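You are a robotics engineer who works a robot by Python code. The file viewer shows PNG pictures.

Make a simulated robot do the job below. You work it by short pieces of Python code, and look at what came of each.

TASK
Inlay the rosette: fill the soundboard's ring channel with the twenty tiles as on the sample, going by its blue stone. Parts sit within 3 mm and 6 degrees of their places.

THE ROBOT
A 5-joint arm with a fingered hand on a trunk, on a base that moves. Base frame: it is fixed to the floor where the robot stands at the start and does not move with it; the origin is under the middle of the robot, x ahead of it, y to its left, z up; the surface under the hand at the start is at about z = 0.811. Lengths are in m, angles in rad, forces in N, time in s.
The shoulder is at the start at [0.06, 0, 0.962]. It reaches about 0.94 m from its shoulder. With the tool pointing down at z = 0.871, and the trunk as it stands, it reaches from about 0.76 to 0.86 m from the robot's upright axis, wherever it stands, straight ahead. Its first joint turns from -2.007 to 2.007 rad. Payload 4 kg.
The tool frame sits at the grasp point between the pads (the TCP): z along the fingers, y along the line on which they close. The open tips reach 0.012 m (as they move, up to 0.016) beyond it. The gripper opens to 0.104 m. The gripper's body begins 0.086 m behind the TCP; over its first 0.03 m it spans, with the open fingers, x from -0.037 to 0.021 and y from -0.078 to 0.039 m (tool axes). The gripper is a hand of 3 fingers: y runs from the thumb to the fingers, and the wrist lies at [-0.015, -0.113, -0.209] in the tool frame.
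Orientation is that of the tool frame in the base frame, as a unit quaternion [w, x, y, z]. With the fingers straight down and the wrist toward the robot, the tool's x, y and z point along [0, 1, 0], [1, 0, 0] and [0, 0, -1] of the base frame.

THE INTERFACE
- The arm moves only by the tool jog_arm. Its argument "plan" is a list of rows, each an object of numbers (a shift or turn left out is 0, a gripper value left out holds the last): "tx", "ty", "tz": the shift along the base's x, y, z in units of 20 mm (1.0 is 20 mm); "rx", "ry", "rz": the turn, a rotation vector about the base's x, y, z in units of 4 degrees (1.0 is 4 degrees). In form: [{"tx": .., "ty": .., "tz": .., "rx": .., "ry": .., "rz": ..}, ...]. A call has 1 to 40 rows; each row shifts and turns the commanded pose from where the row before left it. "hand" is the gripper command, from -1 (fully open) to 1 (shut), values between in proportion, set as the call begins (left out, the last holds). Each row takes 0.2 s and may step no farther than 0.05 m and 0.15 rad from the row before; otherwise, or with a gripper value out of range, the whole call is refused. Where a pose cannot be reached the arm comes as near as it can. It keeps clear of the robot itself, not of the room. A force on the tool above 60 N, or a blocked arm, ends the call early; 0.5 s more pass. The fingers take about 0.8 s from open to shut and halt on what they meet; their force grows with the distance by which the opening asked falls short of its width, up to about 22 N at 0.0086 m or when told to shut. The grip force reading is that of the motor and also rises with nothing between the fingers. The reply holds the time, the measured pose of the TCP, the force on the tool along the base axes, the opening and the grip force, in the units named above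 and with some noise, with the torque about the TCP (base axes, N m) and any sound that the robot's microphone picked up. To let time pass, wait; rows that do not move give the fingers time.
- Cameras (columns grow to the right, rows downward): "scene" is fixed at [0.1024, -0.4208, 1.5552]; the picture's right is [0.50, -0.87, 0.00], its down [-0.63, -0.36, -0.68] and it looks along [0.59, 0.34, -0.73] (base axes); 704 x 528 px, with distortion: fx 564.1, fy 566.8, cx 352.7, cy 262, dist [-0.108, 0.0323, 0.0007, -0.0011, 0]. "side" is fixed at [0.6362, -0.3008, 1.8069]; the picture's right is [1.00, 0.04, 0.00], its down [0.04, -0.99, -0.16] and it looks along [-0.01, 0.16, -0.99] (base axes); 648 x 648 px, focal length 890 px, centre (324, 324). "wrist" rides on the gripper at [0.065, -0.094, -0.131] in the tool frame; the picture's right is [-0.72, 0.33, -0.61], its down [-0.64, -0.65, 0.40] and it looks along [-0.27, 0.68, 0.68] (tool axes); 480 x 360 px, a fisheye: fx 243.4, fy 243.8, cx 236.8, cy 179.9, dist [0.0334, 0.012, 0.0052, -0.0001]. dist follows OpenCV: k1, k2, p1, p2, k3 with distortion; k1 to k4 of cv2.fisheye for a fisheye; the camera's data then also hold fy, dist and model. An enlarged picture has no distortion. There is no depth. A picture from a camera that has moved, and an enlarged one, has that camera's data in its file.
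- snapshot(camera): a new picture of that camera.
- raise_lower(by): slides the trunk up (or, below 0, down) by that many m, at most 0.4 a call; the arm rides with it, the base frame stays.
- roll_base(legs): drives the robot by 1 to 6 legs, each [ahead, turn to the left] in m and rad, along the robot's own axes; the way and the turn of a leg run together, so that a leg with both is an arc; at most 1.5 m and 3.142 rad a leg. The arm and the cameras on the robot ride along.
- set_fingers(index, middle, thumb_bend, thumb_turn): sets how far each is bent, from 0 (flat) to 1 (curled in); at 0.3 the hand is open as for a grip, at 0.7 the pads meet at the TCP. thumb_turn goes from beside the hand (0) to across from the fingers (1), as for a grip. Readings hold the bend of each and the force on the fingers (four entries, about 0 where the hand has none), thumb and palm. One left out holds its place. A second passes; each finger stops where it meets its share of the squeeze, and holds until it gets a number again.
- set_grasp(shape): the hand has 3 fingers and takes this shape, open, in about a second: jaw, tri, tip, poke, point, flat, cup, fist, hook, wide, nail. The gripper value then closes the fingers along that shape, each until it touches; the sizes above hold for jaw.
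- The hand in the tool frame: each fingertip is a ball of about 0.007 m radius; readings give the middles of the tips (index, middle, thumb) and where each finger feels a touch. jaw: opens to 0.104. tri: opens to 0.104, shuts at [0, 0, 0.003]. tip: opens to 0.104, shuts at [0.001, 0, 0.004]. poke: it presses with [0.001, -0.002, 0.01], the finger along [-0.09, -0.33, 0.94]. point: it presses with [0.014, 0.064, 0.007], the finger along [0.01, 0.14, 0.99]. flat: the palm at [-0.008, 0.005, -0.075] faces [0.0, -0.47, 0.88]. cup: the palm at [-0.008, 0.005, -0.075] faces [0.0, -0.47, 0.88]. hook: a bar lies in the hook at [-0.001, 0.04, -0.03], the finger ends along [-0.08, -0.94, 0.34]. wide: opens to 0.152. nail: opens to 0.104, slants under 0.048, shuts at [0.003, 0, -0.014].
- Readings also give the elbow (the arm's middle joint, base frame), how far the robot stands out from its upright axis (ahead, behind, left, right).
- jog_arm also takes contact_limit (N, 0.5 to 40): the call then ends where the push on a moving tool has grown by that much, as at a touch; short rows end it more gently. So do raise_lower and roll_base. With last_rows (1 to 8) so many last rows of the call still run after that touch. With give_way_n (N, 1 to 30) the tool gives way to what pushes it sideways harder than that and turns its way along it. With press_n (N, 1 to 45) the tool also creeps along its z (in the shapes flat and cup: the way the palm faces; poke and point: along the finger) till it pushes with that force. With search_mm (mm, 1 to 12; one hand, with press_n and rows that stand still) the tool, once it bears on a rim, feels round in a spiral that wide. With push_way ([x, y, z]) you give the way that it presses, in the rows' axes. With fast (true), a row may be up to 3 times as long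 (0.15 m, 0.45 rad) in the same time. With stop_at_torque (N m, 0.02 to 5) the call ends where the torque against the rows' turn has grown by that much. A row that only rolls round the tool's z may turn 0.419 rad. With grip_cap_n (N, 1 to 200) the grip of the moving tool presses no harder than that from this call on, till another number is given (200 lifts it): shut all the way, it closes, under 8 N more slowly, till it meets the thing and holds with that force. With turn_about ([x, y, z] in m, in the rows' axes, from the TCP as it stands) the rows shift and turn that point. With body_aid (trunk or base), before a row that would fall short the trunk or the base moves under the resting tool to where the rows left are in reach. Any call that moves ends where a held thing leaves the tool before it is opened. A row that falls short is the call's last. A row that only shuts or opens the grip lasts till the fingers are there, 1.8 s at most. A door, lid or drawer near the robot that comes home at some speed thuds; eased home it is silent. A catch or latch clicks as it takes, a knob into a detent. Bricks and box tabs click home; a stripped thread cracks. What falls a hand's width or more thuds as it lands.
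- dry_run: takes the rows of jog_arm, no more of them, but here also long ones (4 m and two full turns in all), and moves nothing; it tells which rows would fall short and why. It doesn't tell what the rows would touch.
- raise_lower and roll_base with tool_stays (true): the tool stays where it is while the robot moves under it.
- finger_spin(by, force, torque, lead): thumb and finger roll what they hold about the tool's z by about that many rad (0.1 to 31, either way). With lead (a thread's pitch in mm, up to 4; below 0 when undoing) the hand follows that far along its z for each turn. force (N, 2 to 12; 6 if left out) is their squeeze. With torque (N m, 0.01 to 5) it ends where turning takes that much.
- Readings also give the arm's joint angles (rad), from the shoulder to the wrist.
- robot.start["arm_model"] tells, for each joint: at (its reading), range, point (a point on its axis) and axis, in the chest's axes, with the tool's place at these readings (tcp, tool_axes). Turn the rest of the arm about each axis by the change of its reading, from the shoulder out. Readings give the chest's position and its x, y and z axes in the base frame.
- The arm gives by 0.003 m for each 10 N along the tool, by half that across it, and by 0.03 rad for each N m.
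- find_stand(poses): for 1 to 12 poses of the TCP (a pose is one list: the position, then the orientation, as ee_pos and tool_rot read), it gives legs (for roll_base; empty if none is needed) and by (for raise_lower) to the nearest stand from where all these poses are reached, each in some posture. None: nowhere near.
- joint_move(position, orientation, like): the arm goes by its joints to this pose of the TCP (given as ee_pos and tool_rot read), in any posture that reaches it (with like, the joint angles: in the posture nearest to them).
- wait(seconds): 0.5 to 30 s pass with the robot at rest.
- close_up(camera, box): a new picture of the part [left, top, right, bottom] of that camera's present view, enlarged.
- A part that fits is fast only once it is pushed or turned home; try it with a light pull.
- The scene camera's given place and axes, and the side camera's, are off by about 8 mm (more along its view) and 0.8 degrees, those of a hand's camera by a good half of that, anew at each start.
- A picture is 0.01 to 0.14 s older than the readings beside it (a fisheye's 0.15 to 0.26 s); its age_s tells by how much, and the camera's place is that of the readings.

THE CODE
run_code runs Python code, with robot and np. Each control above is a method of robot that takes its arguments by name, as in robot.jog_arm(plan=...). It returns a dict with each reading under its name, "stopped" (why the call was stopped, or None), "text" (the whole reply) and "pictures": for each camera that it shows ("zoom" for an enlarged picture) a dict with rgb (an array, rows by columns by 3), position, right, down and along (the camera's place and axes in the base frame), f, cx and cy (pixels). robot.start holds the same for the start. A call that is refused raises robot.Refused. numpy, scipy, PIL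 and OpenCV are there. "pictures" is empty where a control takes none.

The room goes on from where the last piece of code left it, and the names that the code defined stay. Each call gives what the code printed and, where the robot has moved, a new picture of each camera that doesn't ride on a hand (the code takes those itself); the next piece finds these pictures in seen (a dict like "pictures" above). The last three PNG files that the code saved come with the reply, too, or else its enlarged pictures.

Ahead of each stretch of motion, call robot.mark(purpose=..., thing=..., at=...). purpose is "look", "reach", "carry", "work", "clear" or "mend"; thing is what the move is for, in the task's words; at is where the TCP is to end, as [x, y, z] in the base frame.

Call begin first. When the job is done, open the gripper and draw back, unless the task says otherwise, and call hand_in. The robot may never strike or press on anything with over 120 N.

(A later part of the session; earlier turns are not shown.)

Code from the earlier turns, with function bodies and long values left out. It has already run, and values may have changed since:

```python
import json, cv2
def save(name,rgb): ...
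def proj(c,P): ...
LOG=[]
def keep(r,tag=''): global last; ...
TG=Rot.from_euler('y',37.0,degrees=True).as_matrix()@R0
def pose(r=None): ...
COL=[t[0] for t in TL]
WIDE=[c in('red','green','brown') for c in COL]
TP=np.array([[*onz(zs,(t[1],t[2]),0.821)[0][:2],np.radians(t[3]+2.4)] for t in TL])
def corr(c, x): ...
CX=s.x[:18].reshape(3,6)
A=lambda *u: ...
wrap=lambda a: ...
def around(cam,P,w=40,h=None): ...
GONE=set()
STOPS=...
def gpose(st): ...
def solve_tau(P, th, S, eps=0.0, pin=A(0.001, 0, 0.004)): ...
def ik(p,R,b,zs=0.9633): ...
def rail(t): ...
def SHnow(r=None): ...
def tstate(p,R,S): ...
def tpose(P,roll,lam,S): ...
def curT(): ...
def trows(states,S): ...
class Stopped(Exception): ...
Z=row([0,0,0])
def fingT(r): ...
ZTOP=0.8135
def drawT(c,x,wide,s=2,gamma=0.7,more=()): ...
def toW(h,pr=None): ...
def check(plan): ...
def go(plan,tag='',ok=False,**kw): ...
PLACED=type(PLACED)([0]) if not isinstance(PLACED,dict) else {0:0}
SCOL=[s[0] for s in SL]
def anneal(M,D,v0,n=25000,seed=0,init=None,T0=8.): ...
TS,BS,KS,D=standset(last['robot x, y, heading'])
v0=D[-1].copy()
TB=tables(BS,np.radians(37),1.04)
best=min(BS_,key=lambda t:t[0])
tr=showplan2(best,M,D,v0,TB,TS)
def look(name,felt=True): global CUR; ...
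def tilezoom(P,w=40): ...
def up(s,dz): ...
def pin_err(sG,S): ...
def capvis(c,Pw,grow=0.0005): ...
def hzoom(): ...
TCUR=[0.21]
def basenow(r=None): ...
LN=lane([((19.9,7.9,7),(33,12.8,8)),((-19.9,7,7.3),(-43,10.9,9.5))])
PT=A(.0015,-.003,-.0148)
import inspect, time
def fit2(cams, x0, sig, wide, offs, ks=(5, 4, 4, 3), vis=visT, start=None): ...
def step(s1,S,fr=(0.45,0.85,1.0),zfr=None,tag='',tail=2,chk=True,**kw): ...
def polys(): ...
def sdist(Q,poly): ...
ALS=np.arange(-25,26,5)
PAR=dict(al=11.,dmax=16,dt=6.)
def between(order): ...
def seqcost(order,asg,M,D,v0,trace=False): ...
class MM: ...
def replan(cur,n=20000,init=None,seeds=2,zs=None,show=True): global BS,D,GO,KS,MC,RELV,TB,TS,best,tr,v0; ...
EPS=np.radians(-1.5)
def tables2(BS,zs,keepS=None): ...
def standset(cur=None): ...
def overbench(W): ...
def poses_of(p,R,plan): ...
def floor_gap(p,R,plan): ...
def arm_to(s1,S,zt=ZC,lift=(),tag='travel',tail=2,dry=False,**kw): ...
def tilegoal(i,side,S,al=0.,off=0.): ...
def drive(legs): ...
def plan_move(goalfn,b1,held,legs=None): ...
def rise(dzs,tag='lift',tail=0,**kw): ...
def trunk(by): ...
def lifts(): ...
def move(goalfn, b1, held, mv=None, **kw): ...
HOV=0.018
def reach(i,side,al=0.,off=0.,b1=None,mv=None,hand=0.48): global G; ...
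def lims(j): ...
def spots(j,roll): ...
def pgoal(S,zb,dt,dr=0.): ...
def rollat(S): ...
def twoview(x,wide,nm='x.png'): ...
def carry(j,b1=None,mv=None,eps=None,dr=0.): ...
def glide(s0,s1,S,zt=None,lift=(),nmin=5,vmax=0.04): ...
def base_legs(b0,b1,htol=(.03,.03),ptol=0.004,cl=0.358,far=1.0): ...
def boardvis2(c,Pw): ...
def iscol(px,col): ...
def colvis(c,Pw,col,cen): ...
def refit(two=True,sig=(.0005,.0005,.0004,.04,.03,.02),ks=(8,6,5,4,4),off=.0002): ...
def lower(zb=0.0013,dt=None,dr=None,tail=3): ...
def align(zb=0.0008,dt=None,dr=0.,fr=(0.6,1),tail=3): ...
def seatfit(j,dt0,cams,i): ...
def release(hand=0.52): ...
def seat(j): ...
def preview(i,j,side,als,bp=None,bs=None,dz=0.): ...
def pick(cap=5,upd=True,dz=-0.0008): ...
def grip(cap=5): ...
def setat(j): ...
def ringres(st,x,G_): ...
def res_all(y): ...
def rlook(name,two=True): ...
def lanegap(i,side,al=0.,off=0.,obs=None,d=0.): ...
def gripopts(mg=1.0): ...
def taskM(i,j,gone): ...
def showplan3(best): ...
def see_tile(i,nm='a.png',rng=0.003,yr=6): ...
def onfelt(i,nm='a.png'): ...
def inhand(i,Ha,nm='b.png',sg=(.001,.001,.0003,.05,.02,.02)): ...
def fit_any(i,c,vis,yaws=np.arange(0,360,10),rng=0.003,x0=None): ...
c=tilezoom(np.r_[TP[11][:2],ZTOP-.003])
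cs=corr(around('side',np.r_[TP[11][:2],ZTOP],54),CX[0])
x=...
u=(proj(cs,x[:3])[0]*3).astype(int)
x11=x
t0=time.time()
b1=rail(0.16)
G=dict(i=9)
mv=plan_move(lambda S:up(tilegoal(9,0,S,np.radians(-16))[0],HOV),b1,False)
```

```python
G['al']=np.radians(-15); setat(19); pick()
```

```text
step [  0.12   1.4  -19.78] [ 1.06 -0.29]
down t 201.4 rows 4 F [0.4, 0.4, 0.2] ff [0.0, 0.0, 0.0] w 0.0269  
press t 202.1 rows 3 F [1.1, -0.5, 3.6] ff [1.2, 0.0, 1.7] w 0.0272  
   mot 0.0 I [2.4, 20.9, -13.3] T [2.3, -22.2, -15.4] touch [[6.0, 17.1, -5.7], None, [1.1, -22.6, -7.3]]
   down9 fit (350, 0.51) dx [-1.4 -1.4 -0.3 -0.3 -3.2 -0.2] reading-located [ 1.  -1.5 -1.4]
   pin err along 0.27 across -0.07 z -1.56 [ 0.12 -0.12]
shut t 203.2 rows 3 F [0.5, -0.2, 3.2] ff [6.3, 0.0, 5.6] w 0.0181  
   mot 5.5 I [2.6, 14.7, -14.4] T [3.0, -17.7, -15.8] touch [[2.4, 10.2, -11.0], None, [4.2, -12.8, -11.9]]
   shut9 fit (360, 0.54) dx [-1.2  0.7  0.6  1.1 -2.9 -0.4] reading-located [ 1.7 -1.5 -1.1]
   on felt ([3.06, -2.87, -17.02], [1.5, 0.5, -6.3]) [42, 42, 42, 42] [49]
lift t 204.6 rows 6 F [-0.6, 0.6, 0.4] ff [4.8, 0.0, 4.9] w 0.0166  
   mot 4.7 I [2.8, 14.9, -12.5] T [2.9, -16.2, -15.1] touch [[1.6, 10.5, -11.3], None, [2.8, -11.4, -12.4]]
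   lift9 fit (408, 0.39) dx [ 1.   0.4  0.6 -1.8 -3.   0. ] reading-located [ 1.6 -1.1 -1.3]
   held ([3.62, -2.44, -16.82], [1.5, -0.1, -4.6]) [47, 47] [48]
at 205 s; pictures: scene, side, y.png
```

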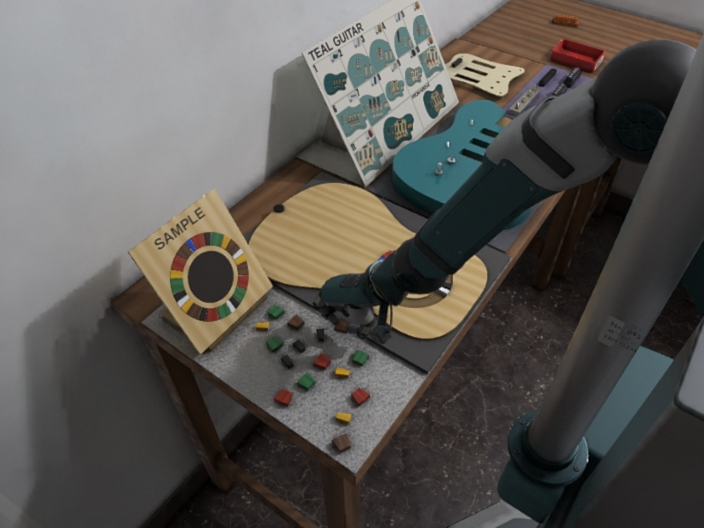

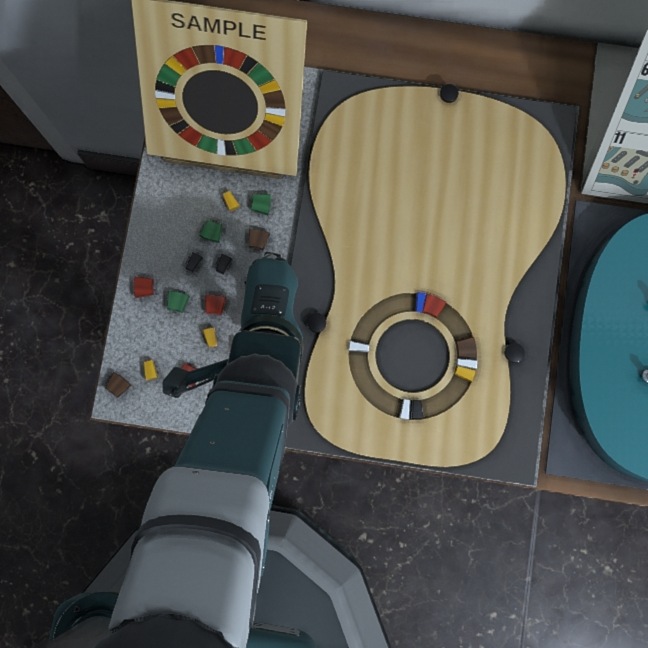

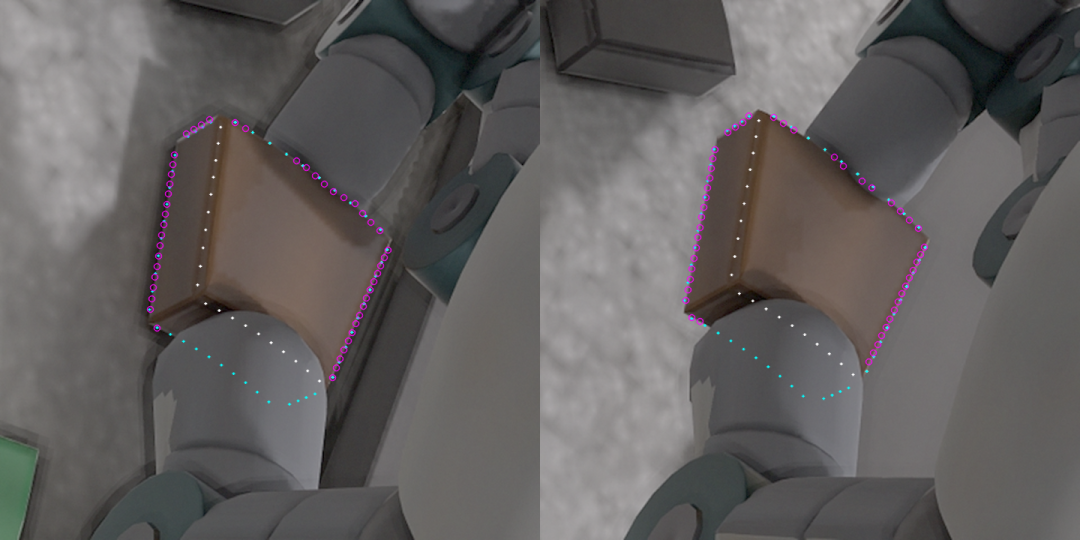

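```python
HELD=[None]
def taskM(i,j,gone):
    key=(i,j,frozenset(gone)&RELV.get(i,frozenset())); m=MC.get(key)
    if m is None:
        Tp,Fp,Ts,Fs=TB; cs=[]; idx=[]; fc=A(0,3.5,1.2,4.7)
        for n,(s,a,(of,d),B) in enumerate(GO[i]):
            if not B<=key[2]: continue
            if i==HELD[0]: al=G['alh']; x=np.full((len(D),1),np.nan); x[-1]=G['tauh']; c0=-(x/PAR['tp'])**2
            else: al=0.3*ALS[a]; x=Tp[i,s,a][:,None]; c0=fc[Fp[i,s,a]][:,None]+(ALS[a]/(PAR['al'] if WIDE[i] else 7))**2+abs(of)*250+(d!=0)*PAR['sw']+abs(d)*70+np.where(abs(x)>PAR['tpmax'],1e3,0)
            f=(al-ALS[0])/5; a0=int(np.floor(f)); y=(Ts[j,s,a0]*(1-(f-a0))+Ts[j,s,a0+1]*(f-a0) if f>a0 else Ts[j,s,a0])[None]; dt=abs(x-y)*(1.0 if WIDE[i] else 0.85)
            c=c0+(x/PAR['tp'])**2+(y/PAR['ts'])**2+(dt/PAR['dt'])**2+np.where(dt>PAR['dmax'],1e3,0)+fc[Fs[j,s,int(round(f))]][None]+D
            cs.append(np.nan_to_num(c,nan=1e3)); idx.append(n)
        if cs: cs=np.array(cs); m=(cs.min(0),np.array(idx)[cs.argmin(0)])
        else: m=(D+100,np.zeros(D.shape,int))
        m=(np.minimum(m[0],D+150).astype(np.float32),m[1]); MC[key]=m
    return m
def showplan3(best):
    tr=seqcost(best[1],best[2],None,D,v0,True); ks=[k for t in tr for k in t[3:]]; d=np.abs(np.diff(TS[ks])); FL=['  ','F ',' z','Fz']
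    print('cost %.1f moves %d dist %.2f'%(best[0],(np.diff(ks)!=0).sum(),d.sum()))
    for i,j,(s,a,(of,sw),B),kp,k in tr:
        al=G['alh'] if i==HELD[0] else .3*ALS[a]; y=np.interp(al,ALS,TB[2][j,s,:,k]); a2=int(round((al-ALS[0])/5))
        print(' tile %2d %-6s slot %2d s%d al %3d off %4.1f sw %3.0f  t %5.2f%s tau %4.0f%s -> t %5.2f%s tau %4.0f%s'%(i,COL[i],j,s,ALS[a],of*1000,sw*1000,TS[kp],' TC'[KS[kp]],G['tauh'] if i==HELD[0] else TB[0][i,s,a,kp],FL[TB[1][i,s,a,kp]],TS[k],' TC'[KS[k]],y,FL[TB[3][j,s,a2,k]]))
    return tr
def replan(n=50000,seeds=1,zs=1.10,held=False,T0=4.):
    global TS,BS,KS,D,v0,TB,tr,best,GO,RELV,MC
    TS,BS,KS,D=standset(basenow()); tcur=TCUR[0]; dd=abs(TS-tcur); D[-1]=2.5+dd/0.22+1.5*(KS==1)+1.0*(TS*tcur<0)+1.5*(wrap(basenow()[2]-rail(tcur)[2])>.2); D[-1,-1]=0; TS[-1]=tcur; v0=D[-1].copy()
    TB=tables2(BS,zs); GO=gripopts(); RELV={i:frozenset().union(*[o[3] for o in GO[i]]) for i in GO}; MC={}; HELD[0]=None
    if held:
        i=G['i']; HELD[0]=i; GO[i]=[(G['side'],5,(0,0),frozenset())]; RELV[i]=frozenset(); GONE.discard(i); p,R=curT(); x=toW(G['H'])
        G['alh']=np.degrees(wrap(np.arctan2(R[1,1],R[0,1])-x[3]-G['side']*np.pi)); G['tauh']=np.degrees(solve_tau(p+R@PT,np.arctan2(R[1,1],R[0,1]),SHnow(),EPS,PT)[0]-x[4]*(1-2*G['side']))
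    try:
        init=([j for j in best[1] if j not in PLACED],{j:i for j,i in best[2].items() if j not in PLACED}); ok=sorted(init[1].values())==[i for i in range(20) if i not in GONE]
        c=[anneal(MM(),D,v0,n=n,seed=s) for s in range(seeds+(not ok))]+([anneal(MM(),D,v0,n=n,init=init,T0=T0)] if ok else [])
        best=min(c,key=lambda t:t[0]); print([round(b[0],1) for b in c]); tr=showplan3(best)
    finally:
        if held: GONE.add(G['i'])
def seqcost(order,asg,M,D,v0,trace=False):
    v=v0; bt=[]; gone=set(GONE); pen=between(order)+(300 if HELD[0] is not None and asg[order[0]]!=HELD[0] else 0)
    for j in order:
        i=asg[j]; m=taskM(i,j,gone); gone.add(i)
        a=v[:,None]+D; u=a.min(0); b=u[:,None]+m[0]
        if trace: bt.append((a.argmin(0),b.argmin(0),m))
        v=b.min(0)
    if not trace: return float(v.min())+pen
    k=v.argmin(); out=[]
    for j,(a,b,m) in zip(order[::-1],bt[::-1]):
        kp=b[k]; out.append((asg[j],j,GO[asg[j]][int(m[1][kp,k])],int(kp),int(k))); k=a[kp]
    return out[::-1]
replan(n=70000,seeds=2,held=True); print(G['alh'],G['tauh'])
```

```text
[160.9, 160.9, 160.9]
cost 160.9 moves 14 dist 9.98
 tile  9 brown  slot 19 s0 al   0 off  0.0 sw   0  t  0.16C tau   -0   -> t  0.33  tau   -4  
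 tile  8 brown  slot  6 s0 al   5 off  0.0 sw -25  t  0.33  tau   14   -> t -0.72  tau   19  
 tile  1 red    slot  7 s1 al   5 off  0.0 sw   0  t -0.72  tau   -6   -> t  0.66T tau   -8  
 tile  2 red    slot 18 s0 al  -5 off  0.0 sw  20  t  0.06  tau   -1   -> t  0.54T tau   -4  
 tile 12 yellow slot 14 s1 al   0 off  0.0 sw   0  t  0.54T tau   -0   -> t -0.54  tau    5  
 tile  7 green  slot 10 s0 al  20 off  0.0 sw   0  t -0.54  tau   -9   -> t  0.12  tau   -9F 
 tile 14 yellow slot 17 s0 al   5 off  0.0 sw   0  t  0.12  tau   -7F  -> t  0.60T tau  -13  
 tile 13 yellow slot  3 s0 al   5 off  0.0 sw   0  t  0.60T tau   16   -> t  0.00  tau   20  
 tile  3 red    slot 11 s1 al   0 off  0.0 sw   0  t  0.00  tau    2   -> t  0.00  tau    1  
 tile 18 black  slot  1 s0 al   5 off  0.0 sw   0  t  0.00  tau    2   -> t  0.00  tau   -3  
 tile 17 black  slot 15 s1 al  10 off  0.0 sw  25  t  0.00  tau    7Fz -> t -0.72  tau    7  
 tile  4 green  slot  2 s0 al  10 off  0.0 sw   0  t -0.72  tau    5   -> t -0.06  tau    3  
 tile 19 black  slot 12 s0 al  10 off  0.0 sw   0  t -0.06  tau   16   -> t -0.06  tau   13F 
 tile  5 green  slot  8 s1 al   5 off  0.0 sw   0  t -0.06  tau   -6   -> t  0.45  tau   -8  
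 tile 11 brown  slot 13 s1 al  -5 off  0.0 sw   0  t -0.21  tau   10F  -> t -0.21  tau   16  
 tile  6 green  slot 16 s0 al  -5 off  0.0 sw   0  t -0.21  tau  -13   -> t  0.72T tau  -16  
-4.60434295529732 -0.020938180743676427
at 205 s; pictures: none, as the robot has not moved
```

```python
print(last['clock'], PLACED, GONE, G['i'])
G['j']=19; G['eps']=np.radians(-1.5); b1=rail(0.34)
mv=plan_move(lambda S:pgoal(S,0.009,.0012),b1,True)
carry(19,b1,mv); TCUR[0]=0.34
```

```text
204.6 {0: 0, 9: 16, 5: 15, 4: 10} {0, 9, 10, 15, 16} 9
legs [[0.092, 0.064], [0.096, -0.016]] end [ 0.669 -0.657 -0.071] arm before 0.03 after 0.00 gap 0.092 over bench 0.173 from [ 0.56 -0.1 ] to [ 0.72 -0.11] ik [-1.63  0.64  2.   -0.17 -0.11  0.44  0.  ]
   swing rows 3 gap 0.093 floor 0.019
swing t 205.6 rows 3 F [-0.1, 0.5, -0.5] ff [4.8, 0.0, 4.8] w 0.0166  
drive 2.3 s [ 0.6709 -0.6574 -0.0761] off [ 2.2 -0.7 -0.3] ff [4.8, 4.9] 
   travel rows 3 gap 0.123 floor 9.000
travel t 208.9 rows 5 F [0.7, -0.2, -0.3] ff [4.8, 0.1, 4.9] w 0.0166  
   mot 5.8 I [2.8, 14.9, -12.5] T [2.9, -16.2, -15.1] touch [[0.8, 10.0, -11.9], None, [3.7, -11.0, -12.9]]
   hover19 fit (142, 0.39) dx [-2.2 -0.2 -0.4 -0.6 -1.9  0.4] reading-located [ 2.1 -1.8  0.3]
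   held ([3.62, -2.45, -16.87], [1.5, -0.7, -4.1]) {'inl': 93, 'n': [45, 52], 'off': [[0.13, 0.06]], 'bias': [-1.3, -0.4], 'sd': [0.12, 0.19, 0.21, 0.3, 0.56, 0.48]}
    {'rad': 1.25, 'tan': 0.36, 'yaw': 0.2, 'roll': -4.6, 'pitch': 0.5, 'z': [8.9, 9.4, 10.7, 10.8]}
   spots [   1.19   -0.01 9000.  ] ik [-1.64  0.66  1.99 -0.19 -0.09  0.44  0.  ]
at 209 s; pictures: scene, side, x.png
```

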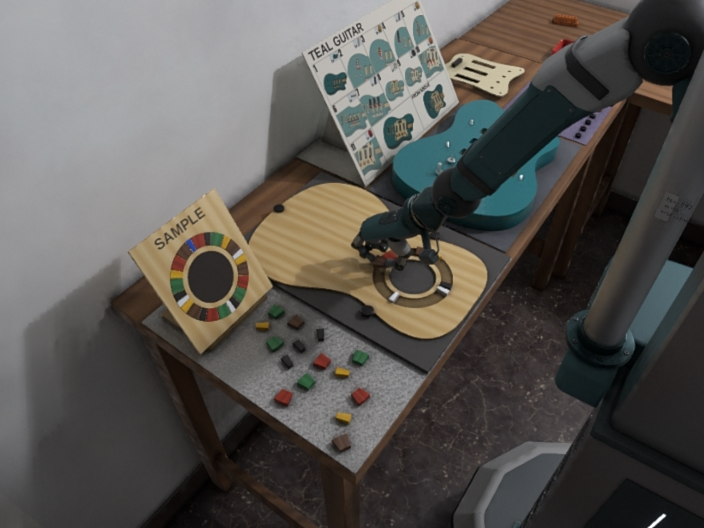

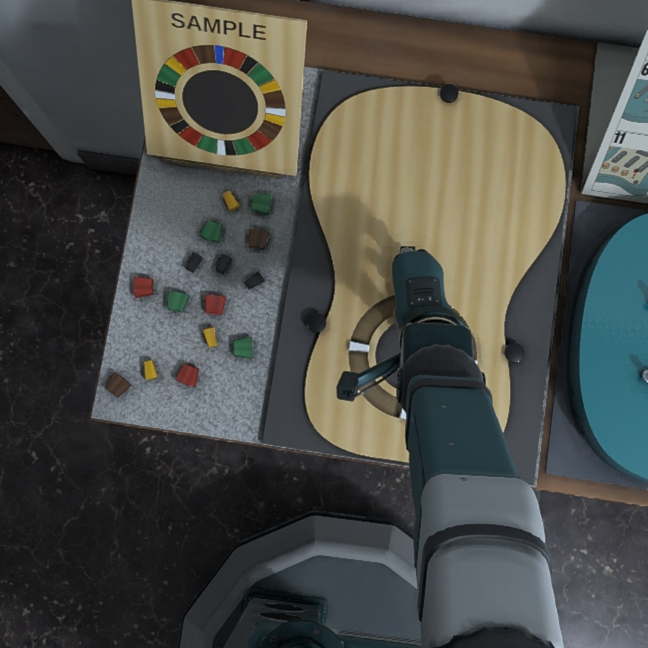

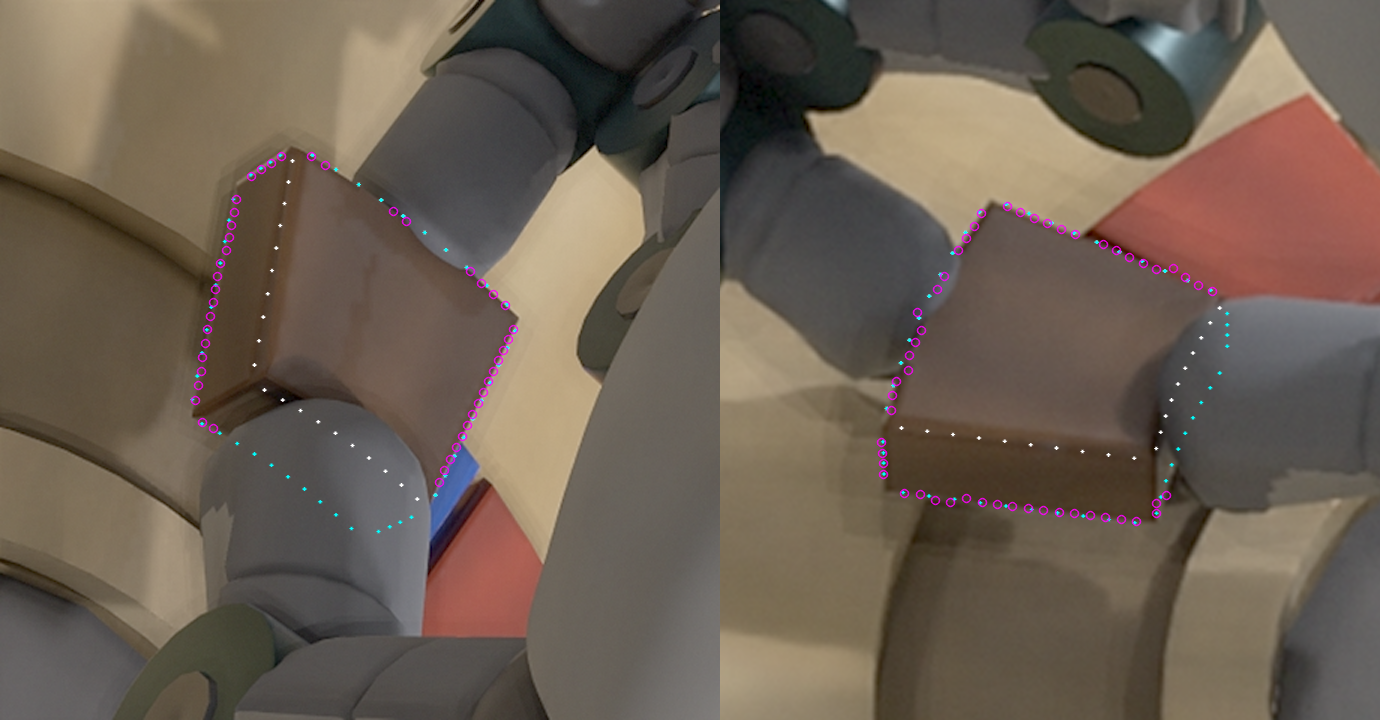

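```python
def goodnow(e,tlo,thi,zmax=2.3):
    m=abs(e['rad'])+abs(e['yaw'])*(0.17 if WIDE[G['i']] else 0.09); return m<=0.52 and tlo<=e['tan']<=thi and min(e['z'])<=zmax
def setdown(dt0,dt1,tlo,thi,dr0=0.,zb=0.001,hand=0.54,rel=True,n=2):
    e=lower(zb=zb,dt=dt0/1000,dr=dr0/1000)
    for k in range(n+1):
        f=last.get('mean force') or last['wrist_force']
        if fit2.info['inl']<0.6*sum(fit2.info['n']) or fit2.info['inl']<22 or np.linalg.norm(f)>2.5: raise Stopped('look first: force %s'%f)
        if goodnow(e,tlo,thi): break
        if k==n: raise Stopped('not aligned')
        e=align(zb=min(0.0009,min(e['z'])/1000) if min(e['z'])>0.4 else 0.0004,dt=dt1/1000)
    im=cv2.imread('x.png')[...,::-1]; save('w.png',cv2.resize(im,None,fx=.7,fy=.7,interpolation=cv2.INTER_AREA))
    if rel: release(hand)
setdown(0.9,0.5,0.0,1.8)
```

```text
step [-0.38 -1.33 -7.88] [0.36 0.21]
lower t 210.3 rows 6 F [-0.5, 0.4, 0.4] ff [5.9, 0.0, 5.9] w 0.0173  
   mot 4.7 I [3.1, 14.3, -14.0] T [2.0, -17.1, -14.8] touch [[-0.3, 9.8, -11.6], None, [3.3, -11.4, -14.0]]
   low19 fit (142, 0.3) dx [-1.8  1.  -0.3  0.2 -3.2 -0.2] reading-located [ 0.9 -0.8 -1.5]
   held ([3.63, -2.54, -16.79], [1.2, -1.5, -4.3]) {'inl': 88, 'n': [44, 53], 'off': [[-0.03, 0.33]], 'bias': [-0.6, -0.2], 'sd': [0.13, 0.2, 0.21, 0.33, 0.63, 0.52]}
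    {'rad': -1.37, 'tan': 0.96, 'yaw': 0.0, 'roll': -5.6, 'pitch': -0.3, 'z': [1.4, 1.6, 3.3, 3.7]}
   step [ 0.28  1.44 -0.52] [-0.52 -0.31]
align t 211.4 rows 5 F [-0.1, -0.2, 0.6] ff [5.8, 0.0, 5.8] w 0.0173  
   mot 5.2 I [3.1, 14.3, -14.0] T [2.0, -17.1, -14.8] touch [[0.2, 10.4, -10.9], None, [3.0, -11.2, -14.2]]
   mean force [0.16, -0.22, -0.28]
   al19 fit (140, 0.37) dx [-0.9  0.2  1.   0.2 -3.8 -0.4] reading-located [ 1.4 -0.7 -0.9]
   held ([3.6, -2.64, -16.87], [0.9, -0.6, -4.5]) {'inl': 91, 'n': [44, 54], 'off': [[0.09, 0.23]], 'bias': [-0.5, 0.1], 'sd': [0.13, 0.19, 0.21, 0.32, 0.68, 0.51]}
    {'rad': 0.34, 'tan': 0.51, 'yaw': 0.2, 'roll': -4.3, 'pitch': -0.4, 'z': [1.0, 1.2, 2.5, 2.8]}
open t 212.9 rows 3 F [-0.3, -0.4, -0.2] ff [0.1, 0.0, 0.1] w 0.0231  
   mot 0.0 I [2.6, 19.4, -13.6] T [1.5, -20.5, -14.7] touch -
   open19 fit (140, 0.41) dx [-1.   0.2  1.   0.2 -3.9 -0.3] reading-located [ 1.4 -0.9 -0.8]
   seated? {'rad': -0.28, 'tan': 1.36, 'yaw': -1.8, 'roll': 1.6, 'pitch': -0.0, 'z': [-1.9, -2.0, -2.5, -2.5]} {'inl': 84, 'n': [38, 56], 'off': [[-0.06, 0.26]], 'bias': [-0.1, 1.2], 'sd': [0.2, 0.29, 0.35, 0.45, 0.61, 0.7]}
at 213 s; pictures: scene, side, w.png, x.png
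```

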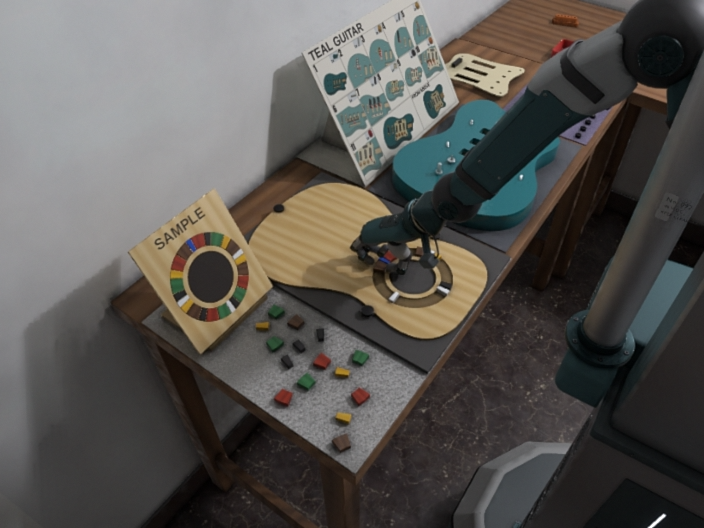

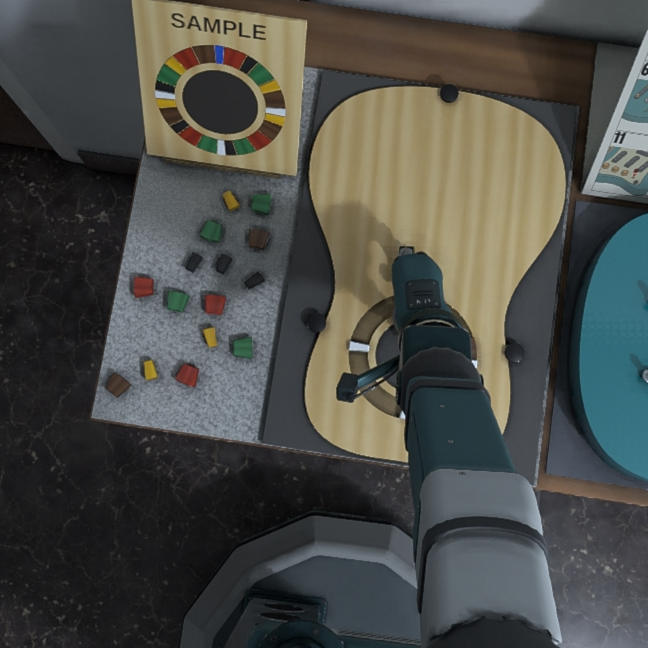

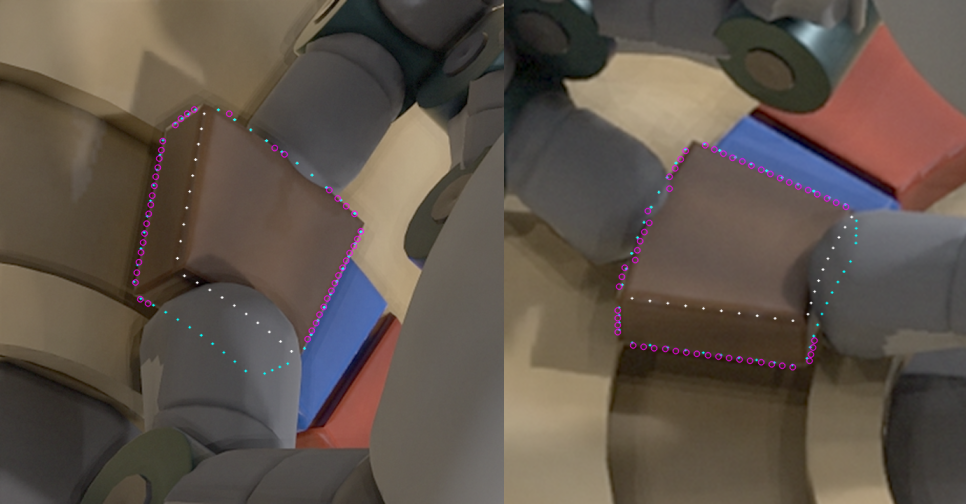

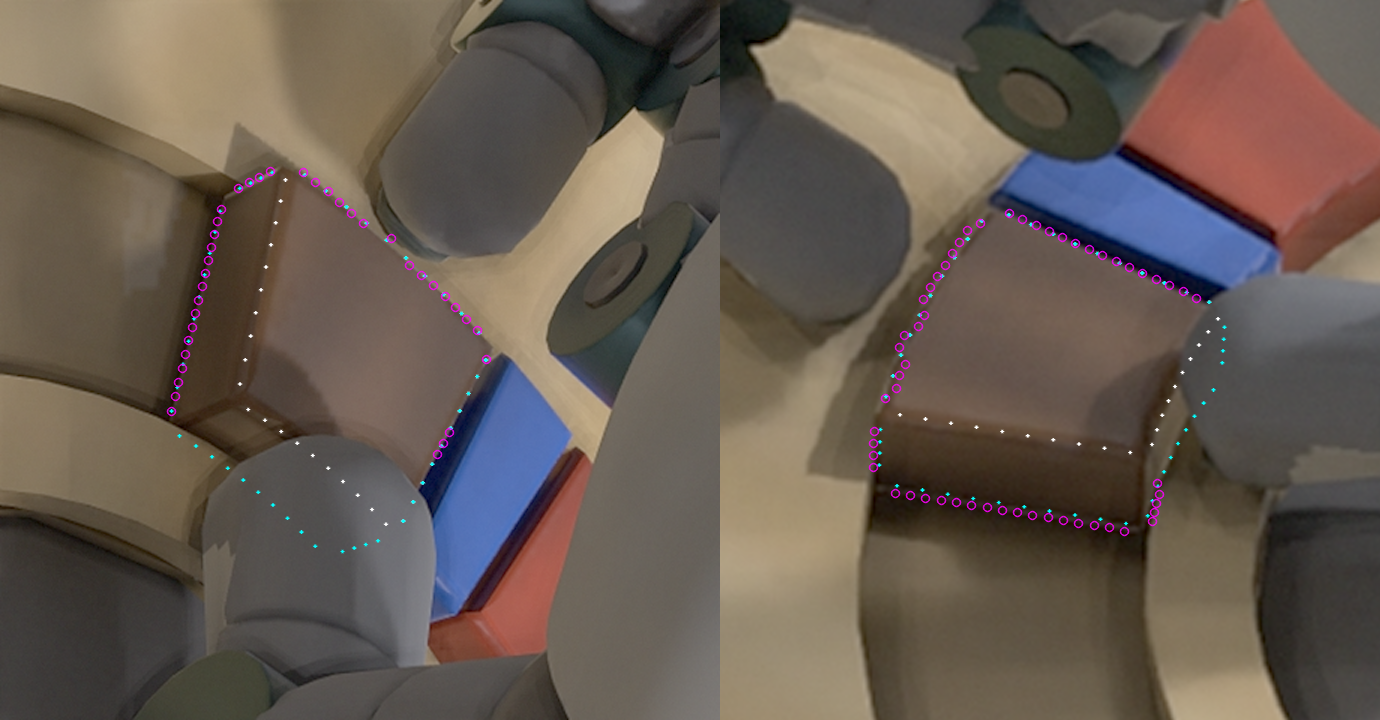

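```python
rows_=[]
for st in STOPS[-34:]:
    r=st['r']; p,Rg=gpose(st); R=Rg@TG; b=basenow(r); zs=r['chest position'][2]; qt=ik(p,R,b,zs); pr,Rr=pose(r); qr=ik(pr,Rr,b,zs)
    k=[n for n,(t,l) in enumerate(LOG) if l['clock']==r['clock']][0]; ja=np.array(r['joint angles'])[[0,1,3,5,6]]; dq=ja-np.array(LOG[k-1][1]['joint angles'])[[0,1,3,5,6]]
    print('%-8s true-read'%st['name'],((qt-qr)[:5]*1000).round(1),' last dq',(dq*1000).round(0))
```

```text
lift16b  true-read [-5.8  7.7 -9.9  2.2  6.5]  last dq [  2. -59.   7.  54.  -1.]
hover9   true-read [-5.1 -2.  -4.1  5.4  6.2]  last dq [ 567. -386.  743. -370. -278.]
low9     true-read [-5.4 -1.2 -4.5  5.7  5.8]  last dq [0. 0. 0. 0. 0.]
low9     true-read [-5.6 -7.1 -5.3 12.9  5.3]  last dq [ 0.  0. -1.  2.  0.]
low9b    true-read [-5.5 -4.6 -4.9 10.   5. ]  last dq [ 0.  0.  0. -2.  0.]
low9c    true-read [-5.7  1.7 -2.8 -0.6  5.8]  last dq [-4.  2.  1.  4.  2.]
low9d    true-read [-7.5  3.7 -5.1  4.1  8.5]  last dq [ 2. -4. -5. 24.  5.]
low9e    true-read [-7.4  1.2 -1.5  1.1  6.8]  last dq [ 0.  0.  0.  0. -2.]
open9    true-read [-7.3  1.1 -1.5  1.3  6.8]  last dq [0. 0. 0. 0. 0.]
hover15  true-read [-5.7 -2.  -5.1  7.7  7.3]  last dq [-497.  160.  -41. -147.  304.]
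down15   true-read [-7.1 -8.2 -2.6 10.4  6.5]  last dq [ 0. 12. -2. -9.  0.]
shut15   true-read [-6.8 -4.  -3.7  7.6  6.3]  last dq [ 0.  0.  0. -2.  0.]
lift15   true-read [-4.9 -2.1 -3.   4.8  3. ]  last dq [  2. -87.  14.  74.  -2.]
hover5   true-read [  0.5  10.7 -20.3  10.5   1.9]  last dq [   95.   862. -1648.   778.   150.]
low5     true-read [ 0.6 -2.4  0.9 -1.6  0.4]  last dq [ -2.  16. -12.  -3.  22.]
al5      true-read [ 0.2 -0.  -4.3  2.9  0.5]  last dq [ 0. -7. 16. -7.  0.]
open5    true-read [ 0.2 -2.3  1.7 -0.8  1.6]  last dq [ 0.  2.  0. -4. -1.]
hover10  true-read [ 2.2 -2.6 -2.   6.  -0.8]  last dq [  17. -809. 1646. -829. -337.]
down10   true-read [-1.3  0.9 -3.6  2.3  3. ]  last dq [ 0.  4. -2. -4.  0.]
shut10   true-read [ 0.4 -1.9 -2.5  5.7  1.9]  last dq [0. 0. 2. 0. 0.]
lift10   true-read [-3.3 -1.6 -3.   6.3  4.4]  last dq [  2. -79.  12.  67.  -2.]
hover4   true-read [-0.5  1.9 -4.9  4.5  2.5]  last dq [  -74.   843. -1743.   899.  -161.]
low4     true-read [  0.1   9.3 -18.8   9.8   2.7]  last dq [  2.  14.  -7. -11.   6.]
al4      true-read [ -1.1  13.9 -26.9  16.1   4. ]  last dq [ 3.  0.  0.  5. 50.]
open4    true-read [ -1.1  15.1 -28.7  16.5   3.5]  last dq [0. 0. 0. 0. 0.]
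hover11  true-read [ 2.6 -1.3 -5.9  8.6 -2.5]  last dq [  231.  -860.  1876. -1052.   601.]
hover9   true-read [-2.6  0.6 -5.8  5.8  5.4]  last dq [ -4.  63. -21. -50. -19.]
down9    true-read [-2.6 -1.7 -4.4  6.2  2.4]  last dq [ 0.  1. -2.  0.  0.]
shut9    true-read [-4.1 -0.9 -4.9  6.5  3.4]  last dq [ 0.  4.  0. -1.  2.]
lift9    true-read [-2.8 -1.6 -2.4  3.2  3.8]  last dq [  1. -65.  11.  52.  -2.]
hover19  true-read [-5.7  3.9 -8.5  7.2  6.2]  last dq [ -3.  58. -14. -44.   2.]
low19    true-read [-3.9 -2.6 -1.9  4.5  6.1]  last dq [  0.  13.   9. -31.  -3.]
al19     true-read [-3.8 -1.1 -1.3  1.5  6.6]  last dq [ 0.  6. -9.  9. 10.]
open19   true-read [-3.9 -0.6 -2.1  1.9  6.8]  last dq [0. 0. 0. 0. 0.]
at 213 s; pictures: none, as the robot has not moved
```

```python
t0=time.time(); replan(n=80000,seeds=3); print(time.time()-t0)
```

```text
[157.2, 157.8, 157.2, 157.2]
cost 157.2 moves 13 dist 9.82
 tile  8 brown  slot  6 s0 al   5 off  0.0 sw -25  t  0.34C tau   14   -> t -0.72  tau   19  
 tile  1 red    slot  7 s1 al   5 off  0.0 sw   0  t -0.72  tau   -6   -> t  0.66T tau   -8  
 tile  2 red    slot 18 s0 al  -5 off  0.0 sw  20  t  0.06  tau   -1   -> t  0.54T tau   -4  
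 tile 12 yellow slot 14 s1 al   0 off  0.0 sw   0  t  0.54T tau   -0   -> t -0.54  tau    5  
 tile  7 green  slot 10 s0 al  20 off  0.0 sw   0  t -0.54  tau   -9   -> t  0.12  tau   -9F 
 tile 14 yellow slot 17 s0 al   5 off  0.0 sw   0  t  0.12  tau   -7F  -> t  0.60T tau  -13  
 tile 13 yellow slot  3 s0 al   5 off  0.0 sw   0  t  0.60T tau   16   -> t  0.00  tau   20  
 tile 18 black  slot  1 s0 al   5 off  0.0 sw   0  t  0.00  tau    2   -> t  0.00  tau   -3  
 tile  3 red    slot 11 s1 al   0 off  0.0 sw   0  t  0.00  tau    2   -> t  0.00  tau    1  
 tile 17 black  slot 15 s1 al  10 off  0.0 sw  25  t  0.00  tau    7Fz -> t -0.72  tau    7  
 tile  4 green  slot  2 s0 al  10 off  0.0 sw   0  t -0.72  tau    5   -> t -0.06  tau    3  
 tile 19 black  slot 12 s0 al  10 off  0.0 sw   0  t -0.06  tau   16   -> t -0.06  tau   13F 
 tile  5 green  slot  8 s1 al   5 off  0.0 sw   0  t -0.06  tau   -6   -> t  0.45  tau   -8  
 tile 11 brown  slot 13 s1 al  -5 off  0.0 sw   0  t -0.21  tau   10F  -> t -0.21  tau   16  
 tile  6 green  slot 16 s0 al  -5 off  0.0 sw   0  t -0.21  tau  -13   -> t  0.72T tau  -16  
120.72850489616394
at 213 s; pictures: none, as the robot has not moved
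```

```python
def pushed(i,s,al,d,obs):
    # tiles that a sideways entry from offset d would push, how far, and what they would meet
    a=TP[i][2]+al; u=A(np.cos(a),np.sin(a)); w=-np.sign(d)*A(-u[1],u[0]); pts=TP[i][:2]+np.outer(LN[:,0],u*(1-2*s)); out={}; meet=set()
    for k,g in lanegap(i,s,al,0,obs).items():
        if g<0 and k not in('mat','smp'):
            for m in np.arange(0,.05,.002):
                if (sdist(pts,obs[k]+m*w)-LN[:,1]).min()>0 and (obs[k].mean(0)+m*w-TP[i][:2])@w>0: break
            out[k]=m; e=np.vstack([obs[k]+(np.roll(obs[k],-1,0)-obs[k])*t for t in(0,.33,.67)]); sw=np.vstack([e+w*t for t in np.linspace(0,m,5)])
            meet|={k2 for k2,p_ in obs.items() if k2 not in(k,i) and sdist(sw,p_).min()<0.007}
    return out,meet
def gripopts(mg=1.0):
    obs=polys(); O={}
    for i in range(20):
        if i in GONE: continue
        o=[]
        for s in (0,1):
            for a,al in enumerate(ALS):
                if abs(al)>(25 if WIDE[i] else 10): continue
                sets=[]
                for of,d in [(of,0) for of in ((0,-.002,.002,-.0035,.0035) if WIDE[i] else (0,))]+[(0,sg*d) for d in (.008,.012,.016,.02,.025) for sg in(1,-1)]:
                    t_=.0164*np.tan(np.radians(al))
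                    if abs(of-t_)>(.0061 if WIDE[i] else .003) or abs(of+t_)>.0102 or (d and abs(al)>10): continue
                    B=frozenset(k for k,g in lanegap(i,s,np.radians(al),of,obs,d).items() if g<mg+(d!=0))
                    if d: B|={k for k,g in lanegap(i,s,np.radians(al),of,obs).items() if g<mg and k in('mat','smp')}|pushed(i,s,np.radians(al),d,obs)[1]
                    if 'mat' in B or 'smp' in B or any(b<=B for b,_ in sets): continue
                    sets.append((B,(of,d)))
                o+=[(s,a,of,B) for B,of in sets]
        O[i]=o
    return O
def turned(t): return rail(t)+[0,0,np.radians(min(40,28+max(0,t-.54)*50))]
def standset(cur=None):
    T=list(np.round(np.arange(-0.75,0.49,0.03),3)); B=[rail(t) for t in T]; K=[0]*len(T)
    for t in np.round(np.arange(0.12,1.03,0.06),3): T.append(t); B.append(turned(t)); K.append(1)
    if cur is not None: T.append(0.21); B.append(np.array(cur)); K.append(2)
    T,B,K=np.array(T),np.array(B),np.array(K); dd=abs(T[:,None]-T[None])
    D=2.5+dd/0.22+1.5*((K[:,None]==1)*1.+(K[None]==1))*(dd>0)+1.0*((T[:,None]*T[None])<0); D[:,K==2]=500; np.fill_diagonal(D,0)
    return T,B,K,D.astype(np.float32)
t0=time.time(); replan(n=80000,seeds=3); print(time.time()-t0)
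```

```text
[160.0, 160.0, 159.9, 159.9]
cost 159.9 moves 14 dist 9.54
 tile 17 black  slot 15 s1 al  10 off  0.0 sw  25  t  0.00  tau    7Fz -> t -0.63  tau   13  
 tile  7 green  slot 16 s0 al  20 off  0.0 sw   0  t -0.63  tau  -16   -> t  0.84T tau  -17  
 tile 14 yellow slot 17 s0 al   0 off  0.0 sw   0  t  0.06  tau  -10F  -> t  0.60T tau  -12  
 tile 13 yellow slot  3 s0 al   5 off  0.0 sw   8  t  0.60T tau   16   -> t  0.00  tau   20  
 tile  5 green  slot 10 s1 al   5 off  0.0 sw   0  t  0.00  tau   -1   -> t  0.15  tau   -4  
 tile  2 red    slot 18 s0 al  10 off  0.0 sw   0  t  0.15  tau   -5   -> t  0.54T tau   -7  
 tile 12 yellow slot 14 s1 al   0 off  0.0 sw -12  t  0.54T tau   -0   -> t -0.72  tau   -7  
 tile  4 green  slot  2 s0 al  10 off  0.0 sw   0  t -0.72  tau    5   -> t -0.15  tau   -2  
 tile 11 brown  slot 13 s1 al   0 off  0.0 sw   0  t -0.15  tau   13F  -> t -0.15  tau   19  
 tile 19 black  slot 12 s0 al   5 off  0.0 sw   0  t -0.15  tau   13   -> t -0.06  tau   14F 
 tile 18 black  slot  1 s0 al   5 off  0.0 sw   0  t -0.06  tau   -2   -> t -0.06  tau   -6  
 tile  3 red    slot 11 s1 al   0 off  0.0 sw   0  t -0.06  tau   -3   -> t -0.06  tau   -3  
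 tile  6 green  slot  8 s0 al   0 off  0.0 sw   0  t -0.06  tau   -4   -> t  0.42  tau   -8F 
 tile  8 brown  slot  6 s0 al   5 off  0.0 sw   0  t  0.33  tau   14   -> t -0.75  tau   17  
 tile  1 red    slot  7 s1 al   0 off  0.0 sw   0  t -0.75  tau   -6   -> t  0.66T tau   -7  
162.6809525489807
at 213 s; pictures: none, as the robot has not moved
```

```python
def between(order):
    done=set(PLACED); c=0
    for j in order:
        q=j//5; l=(j%5==0 or j-1 in done); r_=(j%5==4 or j+1 in done); n=sum(k in done for k in range(5*q,5*q+5))
        if l and r_ and n<4: c+=3
        if l and r_ and SCOL[j] in('black','yellow'): c+=9
        if not l and not r_: c+=2
        done.add(j)
    return c
t0=time.time(); replan(n=80000,seeds=3); print(time.time()-t0)
```

```text
[160.4, 161.4, 160.0, 160.0]
cost 160.0 moves 15 dist 10.14
 tile 13 yellow slot  3 s0 al   0 off  0.0 sw   8  t  0.24  tau   -3   -> t -0.36  tau    0  
 tile  2 red    slot 18 s0 al   5 off  3.5 sw   0  t  0.00  tau  -14   -> t  0.45  tau  -13  
 tile 14 yellow slot 17 s0 al   0 off  0.0 sw   0  t  0.06  tau  -10F  -> t  0.54T tau  -16  
 tile 12 yellow slot 14 s1 al  -5 off  0.0 sw  -8  t  0.54T tau    3   -> t -0.54  tau    6  
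 tile  7 green  slot  8 s0 al  20 off  0.0 sw   0  t -0.54  tau   -9   -> t  0.45  tau  -10F 
 tile 18 black  slot  1 s0 al   5 off  0.0 sw   0  t  0.00  tau    2   -> t  0.00  tau   -3  
 tile 17 black  slot 15 s1 al  10 off  0.0 sw  25  t  0.00  tau    7Fz -> t -0.75  tau    5  
 tile  4 green  slot  2 s0 al  10 off  0.0 sw   0  t -0.75  tau    2   -> t -0.18  tau   -3  
 tile 11 brown  slot 13 s1 al   0 off  0.0 sw   0  t -0.18  tau    9F  -> t -0.18  tau   16  
 tile 19 black  slot 12 s0 al   5 off  0.0 sw   0  t -0.18  tau   10   -> t -0.06  tau   14F 
 tile  3 red    slot 11 s1 al   0 off  0.0 sw   0  t -0.06  tau   -3   -> t -0.06  tau   -3  
 tile  6 green  slot 16 s0 al   5 off  0.0 sw   0  t -0.06  tau   -8   -> t  0.84T tau  -13  
 tile  5 green  slot 10 s1 al  15 off  0.0 sw   0  t  0.27  tau   10   -> t  0.27  tau    5  
 tile  8 brown  slot  6 s0 al   0 off  0.0 sw   0  t  0.27  tau   13   -> t -0.75  tau   18  
 tile  1 red    slot  7 s1 al   0 off  0.0 sw   0  t -0.75  tau   -6   -> t  0.66T tau   -7  
164.46486377716064
at 213 s; pictures: none, as the robot has not moved
```

```python
for al in (0,5,10):
    for d in (0,.004,.006,.008): print(al,d,{k:round(g,1) for k,g in lanegap(13,0,np.radians(al),0,None,d).items() if g<4},pushed(13,0,np.radians(al),d,polys()) if d else '')
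preview(13,3,0,(0,5),rail(.24),rail(-.36))
```

```text
0 0 {2: -4.8} 
0 0.004 {2: -0.8} ({2: np.float64(0.006)}, set())
0 0.006 {2: 1.2} ({2: np.float64(0.006)}, set())
0 0.008 {2: 3.2} ({2: np.float64(0.006)}, set())
5 0 {2: -2.4} 
5 0.004 {2: 1.6} ({2: np.float64(0.004)}, set())
5 0.006 {2: 3.6} ({2: np.float64(0.004)}, set())
5 0.008 {} ({2: np.float64(0.004)}, set())
10 0 {2: -0.0} 
10 0.004 {2: 3.9} ({2: np.float64(0.002)}, set())
10 0.006 {} ({2: np.float64(0.002)}, set())
10 0.008 {} ({2: np.float64(0.002)}, set())
al 0 tau  -3.5 ok [-1.91, 0.62, 2.14, -0.3, -0.09, 0.4] tau   0.2 ok [-1.51, 1.23, 0.8, 0.43, 0.01, 0.67] {2: -4.8}
al 5 tau  -7.2 ok [-1.92, 0.62, 2.15, -0.31, -0.2, 0.4] tau  -3.6 ok [-1.51, 1.24, 0.79, 0.44, -0.1, 0.67] {2: -2.4}
at 213 s; pictures: none, as the robot has not moved
```

```python
def side_by(s,d,th): return (s[0]+d*A(-np.sin(th),np.cos(th),0),s[1],s[2])
def hovergoal(i,side,al,off,d): return lambda S:up(side_by(tilegoal(i,side,S,np.radians(al),off)[0],d,TP[i][2]+np.radians(al)),HOV)
def reach(i,side,al=0.,off=0.,b1=None,mv=None,hand=0.48,d=0.):
    global G; G=dict(i=i,side=side,al=np.radians(al),off=off,d=d)
    robot.mark(purpose='reach',thing=COL[i]+' tile',at=[round(TP[i][0],3),round(TP[i][1],3),0.797])
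    move(hovergoal(i,side,al,off,d),b1,False,mv,hand=hand)
    look('hover%d'%i); x=see_tile(i); G['x']=x; S=SHnow(); pin_err(tilegoal(i,side,S,G['al'],off)[0],S)
    print('   tau %.1f'%np.degrees(tilegoal(i,side,S,G['al'],off)[1]),'lanes',{k:round(g,1) for k,g in lanegap(i,side,G['al'],off,None,d).items() if g<4},'ik',ik(*tpose(*tilegoal(i,side,S,G['al'],off)[0],S),basenow(),S[2]).round(2))
def pick(cap=5,upd=True,dz=-0.0008):
    i=G['i']; S=SHnow()
    if upd: TP[i]=[G['x'][0],G['x'][1],G['x'][3]]
    sG,tau=tilegoal(i,G['side'],S,G['al'],G['off']); G['tau']=tau; dz+=0.004*abs(np.sin(tau))
    if G.get('d'):
        th=TP[i][2]+G['al']; s0=tstate(*curT(),S); sL=side_by(sG,G['d'],th); z0=s0[0][2]-sG[0][2]; mix=lambda a,z:(np.r_[(s0[0]+(sL[0]-s0[0])*a)[:2],sG[0][2]+z],s0[1]+(sG[1]-s0[1])*a,s0[2]+(sG[2]-s0[2])*a)
        n=int(np.ceil(abs(G['d'])/.005)); sts=[s0,mix(.7,z0*.75),mix(1,z0*.45),mix(1,z0*.17),mix(1,dz+.001)]+[up(side_by(sG,G['d']*(1-k/n),th),dz+.001*(k<n)) for k in range(1,n+1)]
        plan,_=trows(sts,S); check(plan); go(plan,'down and in',contact_limit=5)
    else: step(up(sG,dz),S,fr=(0.7,1,1,1),zfr=(.25,.55,.85,1),tag='down',tail=0,contact_limit=5)
    r=go([Z,Z,Z],'press',press_n=3); fingT(r); look('down%d'%i); e=pin_err(sG,S); y=curT()[1][:2,1]
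    if e[2]>1.0+4*abs(np.sin(tau)) or abs(e[:2]@[-y[1],y[0]])>(2.5 if WIDE[i] else 1.8): save('a.png',hzoom()['rgb']); raise Stopped('not down')
    grip(cap)
b1=rail(0.225)+[0,0,0.06]
mv=plan_move(hovergoal(13,0,5,0,.0055),b1,False)
reach(13,0,al=5,b1=b1,mv=mv,d=.0055); TCUR[0]=0.225
```

```text
legs [[-0.055, -0.078], [-0.054, 0.082]] end [ 0.562 -0.645 -0.071] arm before 0.00 after 0.13 gap 0.087 over bench 0.184 from [ 0.72 -0.11] to [ 0.61 -0.09] ik [-1.88  0.57  2.17 -0.27 -0.22  0.39  0.  ]
lift t 214.2 rows 4 F [-0.8, -0.7, -0.2] ff [0.0, 0.1, 0.0] w 0.0265  
drive 1.9 s [ 0.5617 -0.6456 -0.0722] off [-0.6 -0.5 -0.1] ff [0.0, 0.1] 
   travel rows 5 gap 0.094 floor 0.016
Traceback (most recent call last):
  File "code213", line 7, in reach
    move(hovergoal(i,side,al,off,d),b1,False,mv,hand=hand)
    ~~~~^^^^^^^^^^^^^^^^^^^^^^^^^^^^^^^^^^^^^^^^^^^^^^^^^^
  File "code176", line 74, in move
    return arm_to(sT,S,zt=None if near else ZC,lift=lifts(),**kw)
  File "code176", line 23, in arm_to
    g=plan_gap(p,R,plan); print('   %s rows %d gap %.3f floor %.3f'%(tag,len(plan),g,fg)); check(plan)
                                                                                           ~~~~~^^^^^^
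  File "code113", line 17, in check
    if not t.startswith('every row'): raise Stopped(t)
                                      ^^^^^^^^^^^^^^^^
Stopped: would fall short: row 4, 5 (row 4: the arm would meet the robot's body; short by 0.026 m and 0.07 rad; the last pose is in reach with the trunk moved by 0.1 m; with body_aid the robot looks for a place from which the rows are in reach)
fingertips at the last pose, as now bent (base frame): [[0.485, -0.14, 0.831], [0.501, -0.161, 0.864], [0.502, -0.179, 0.83]]
at 216 s; pictures: scene, side
```

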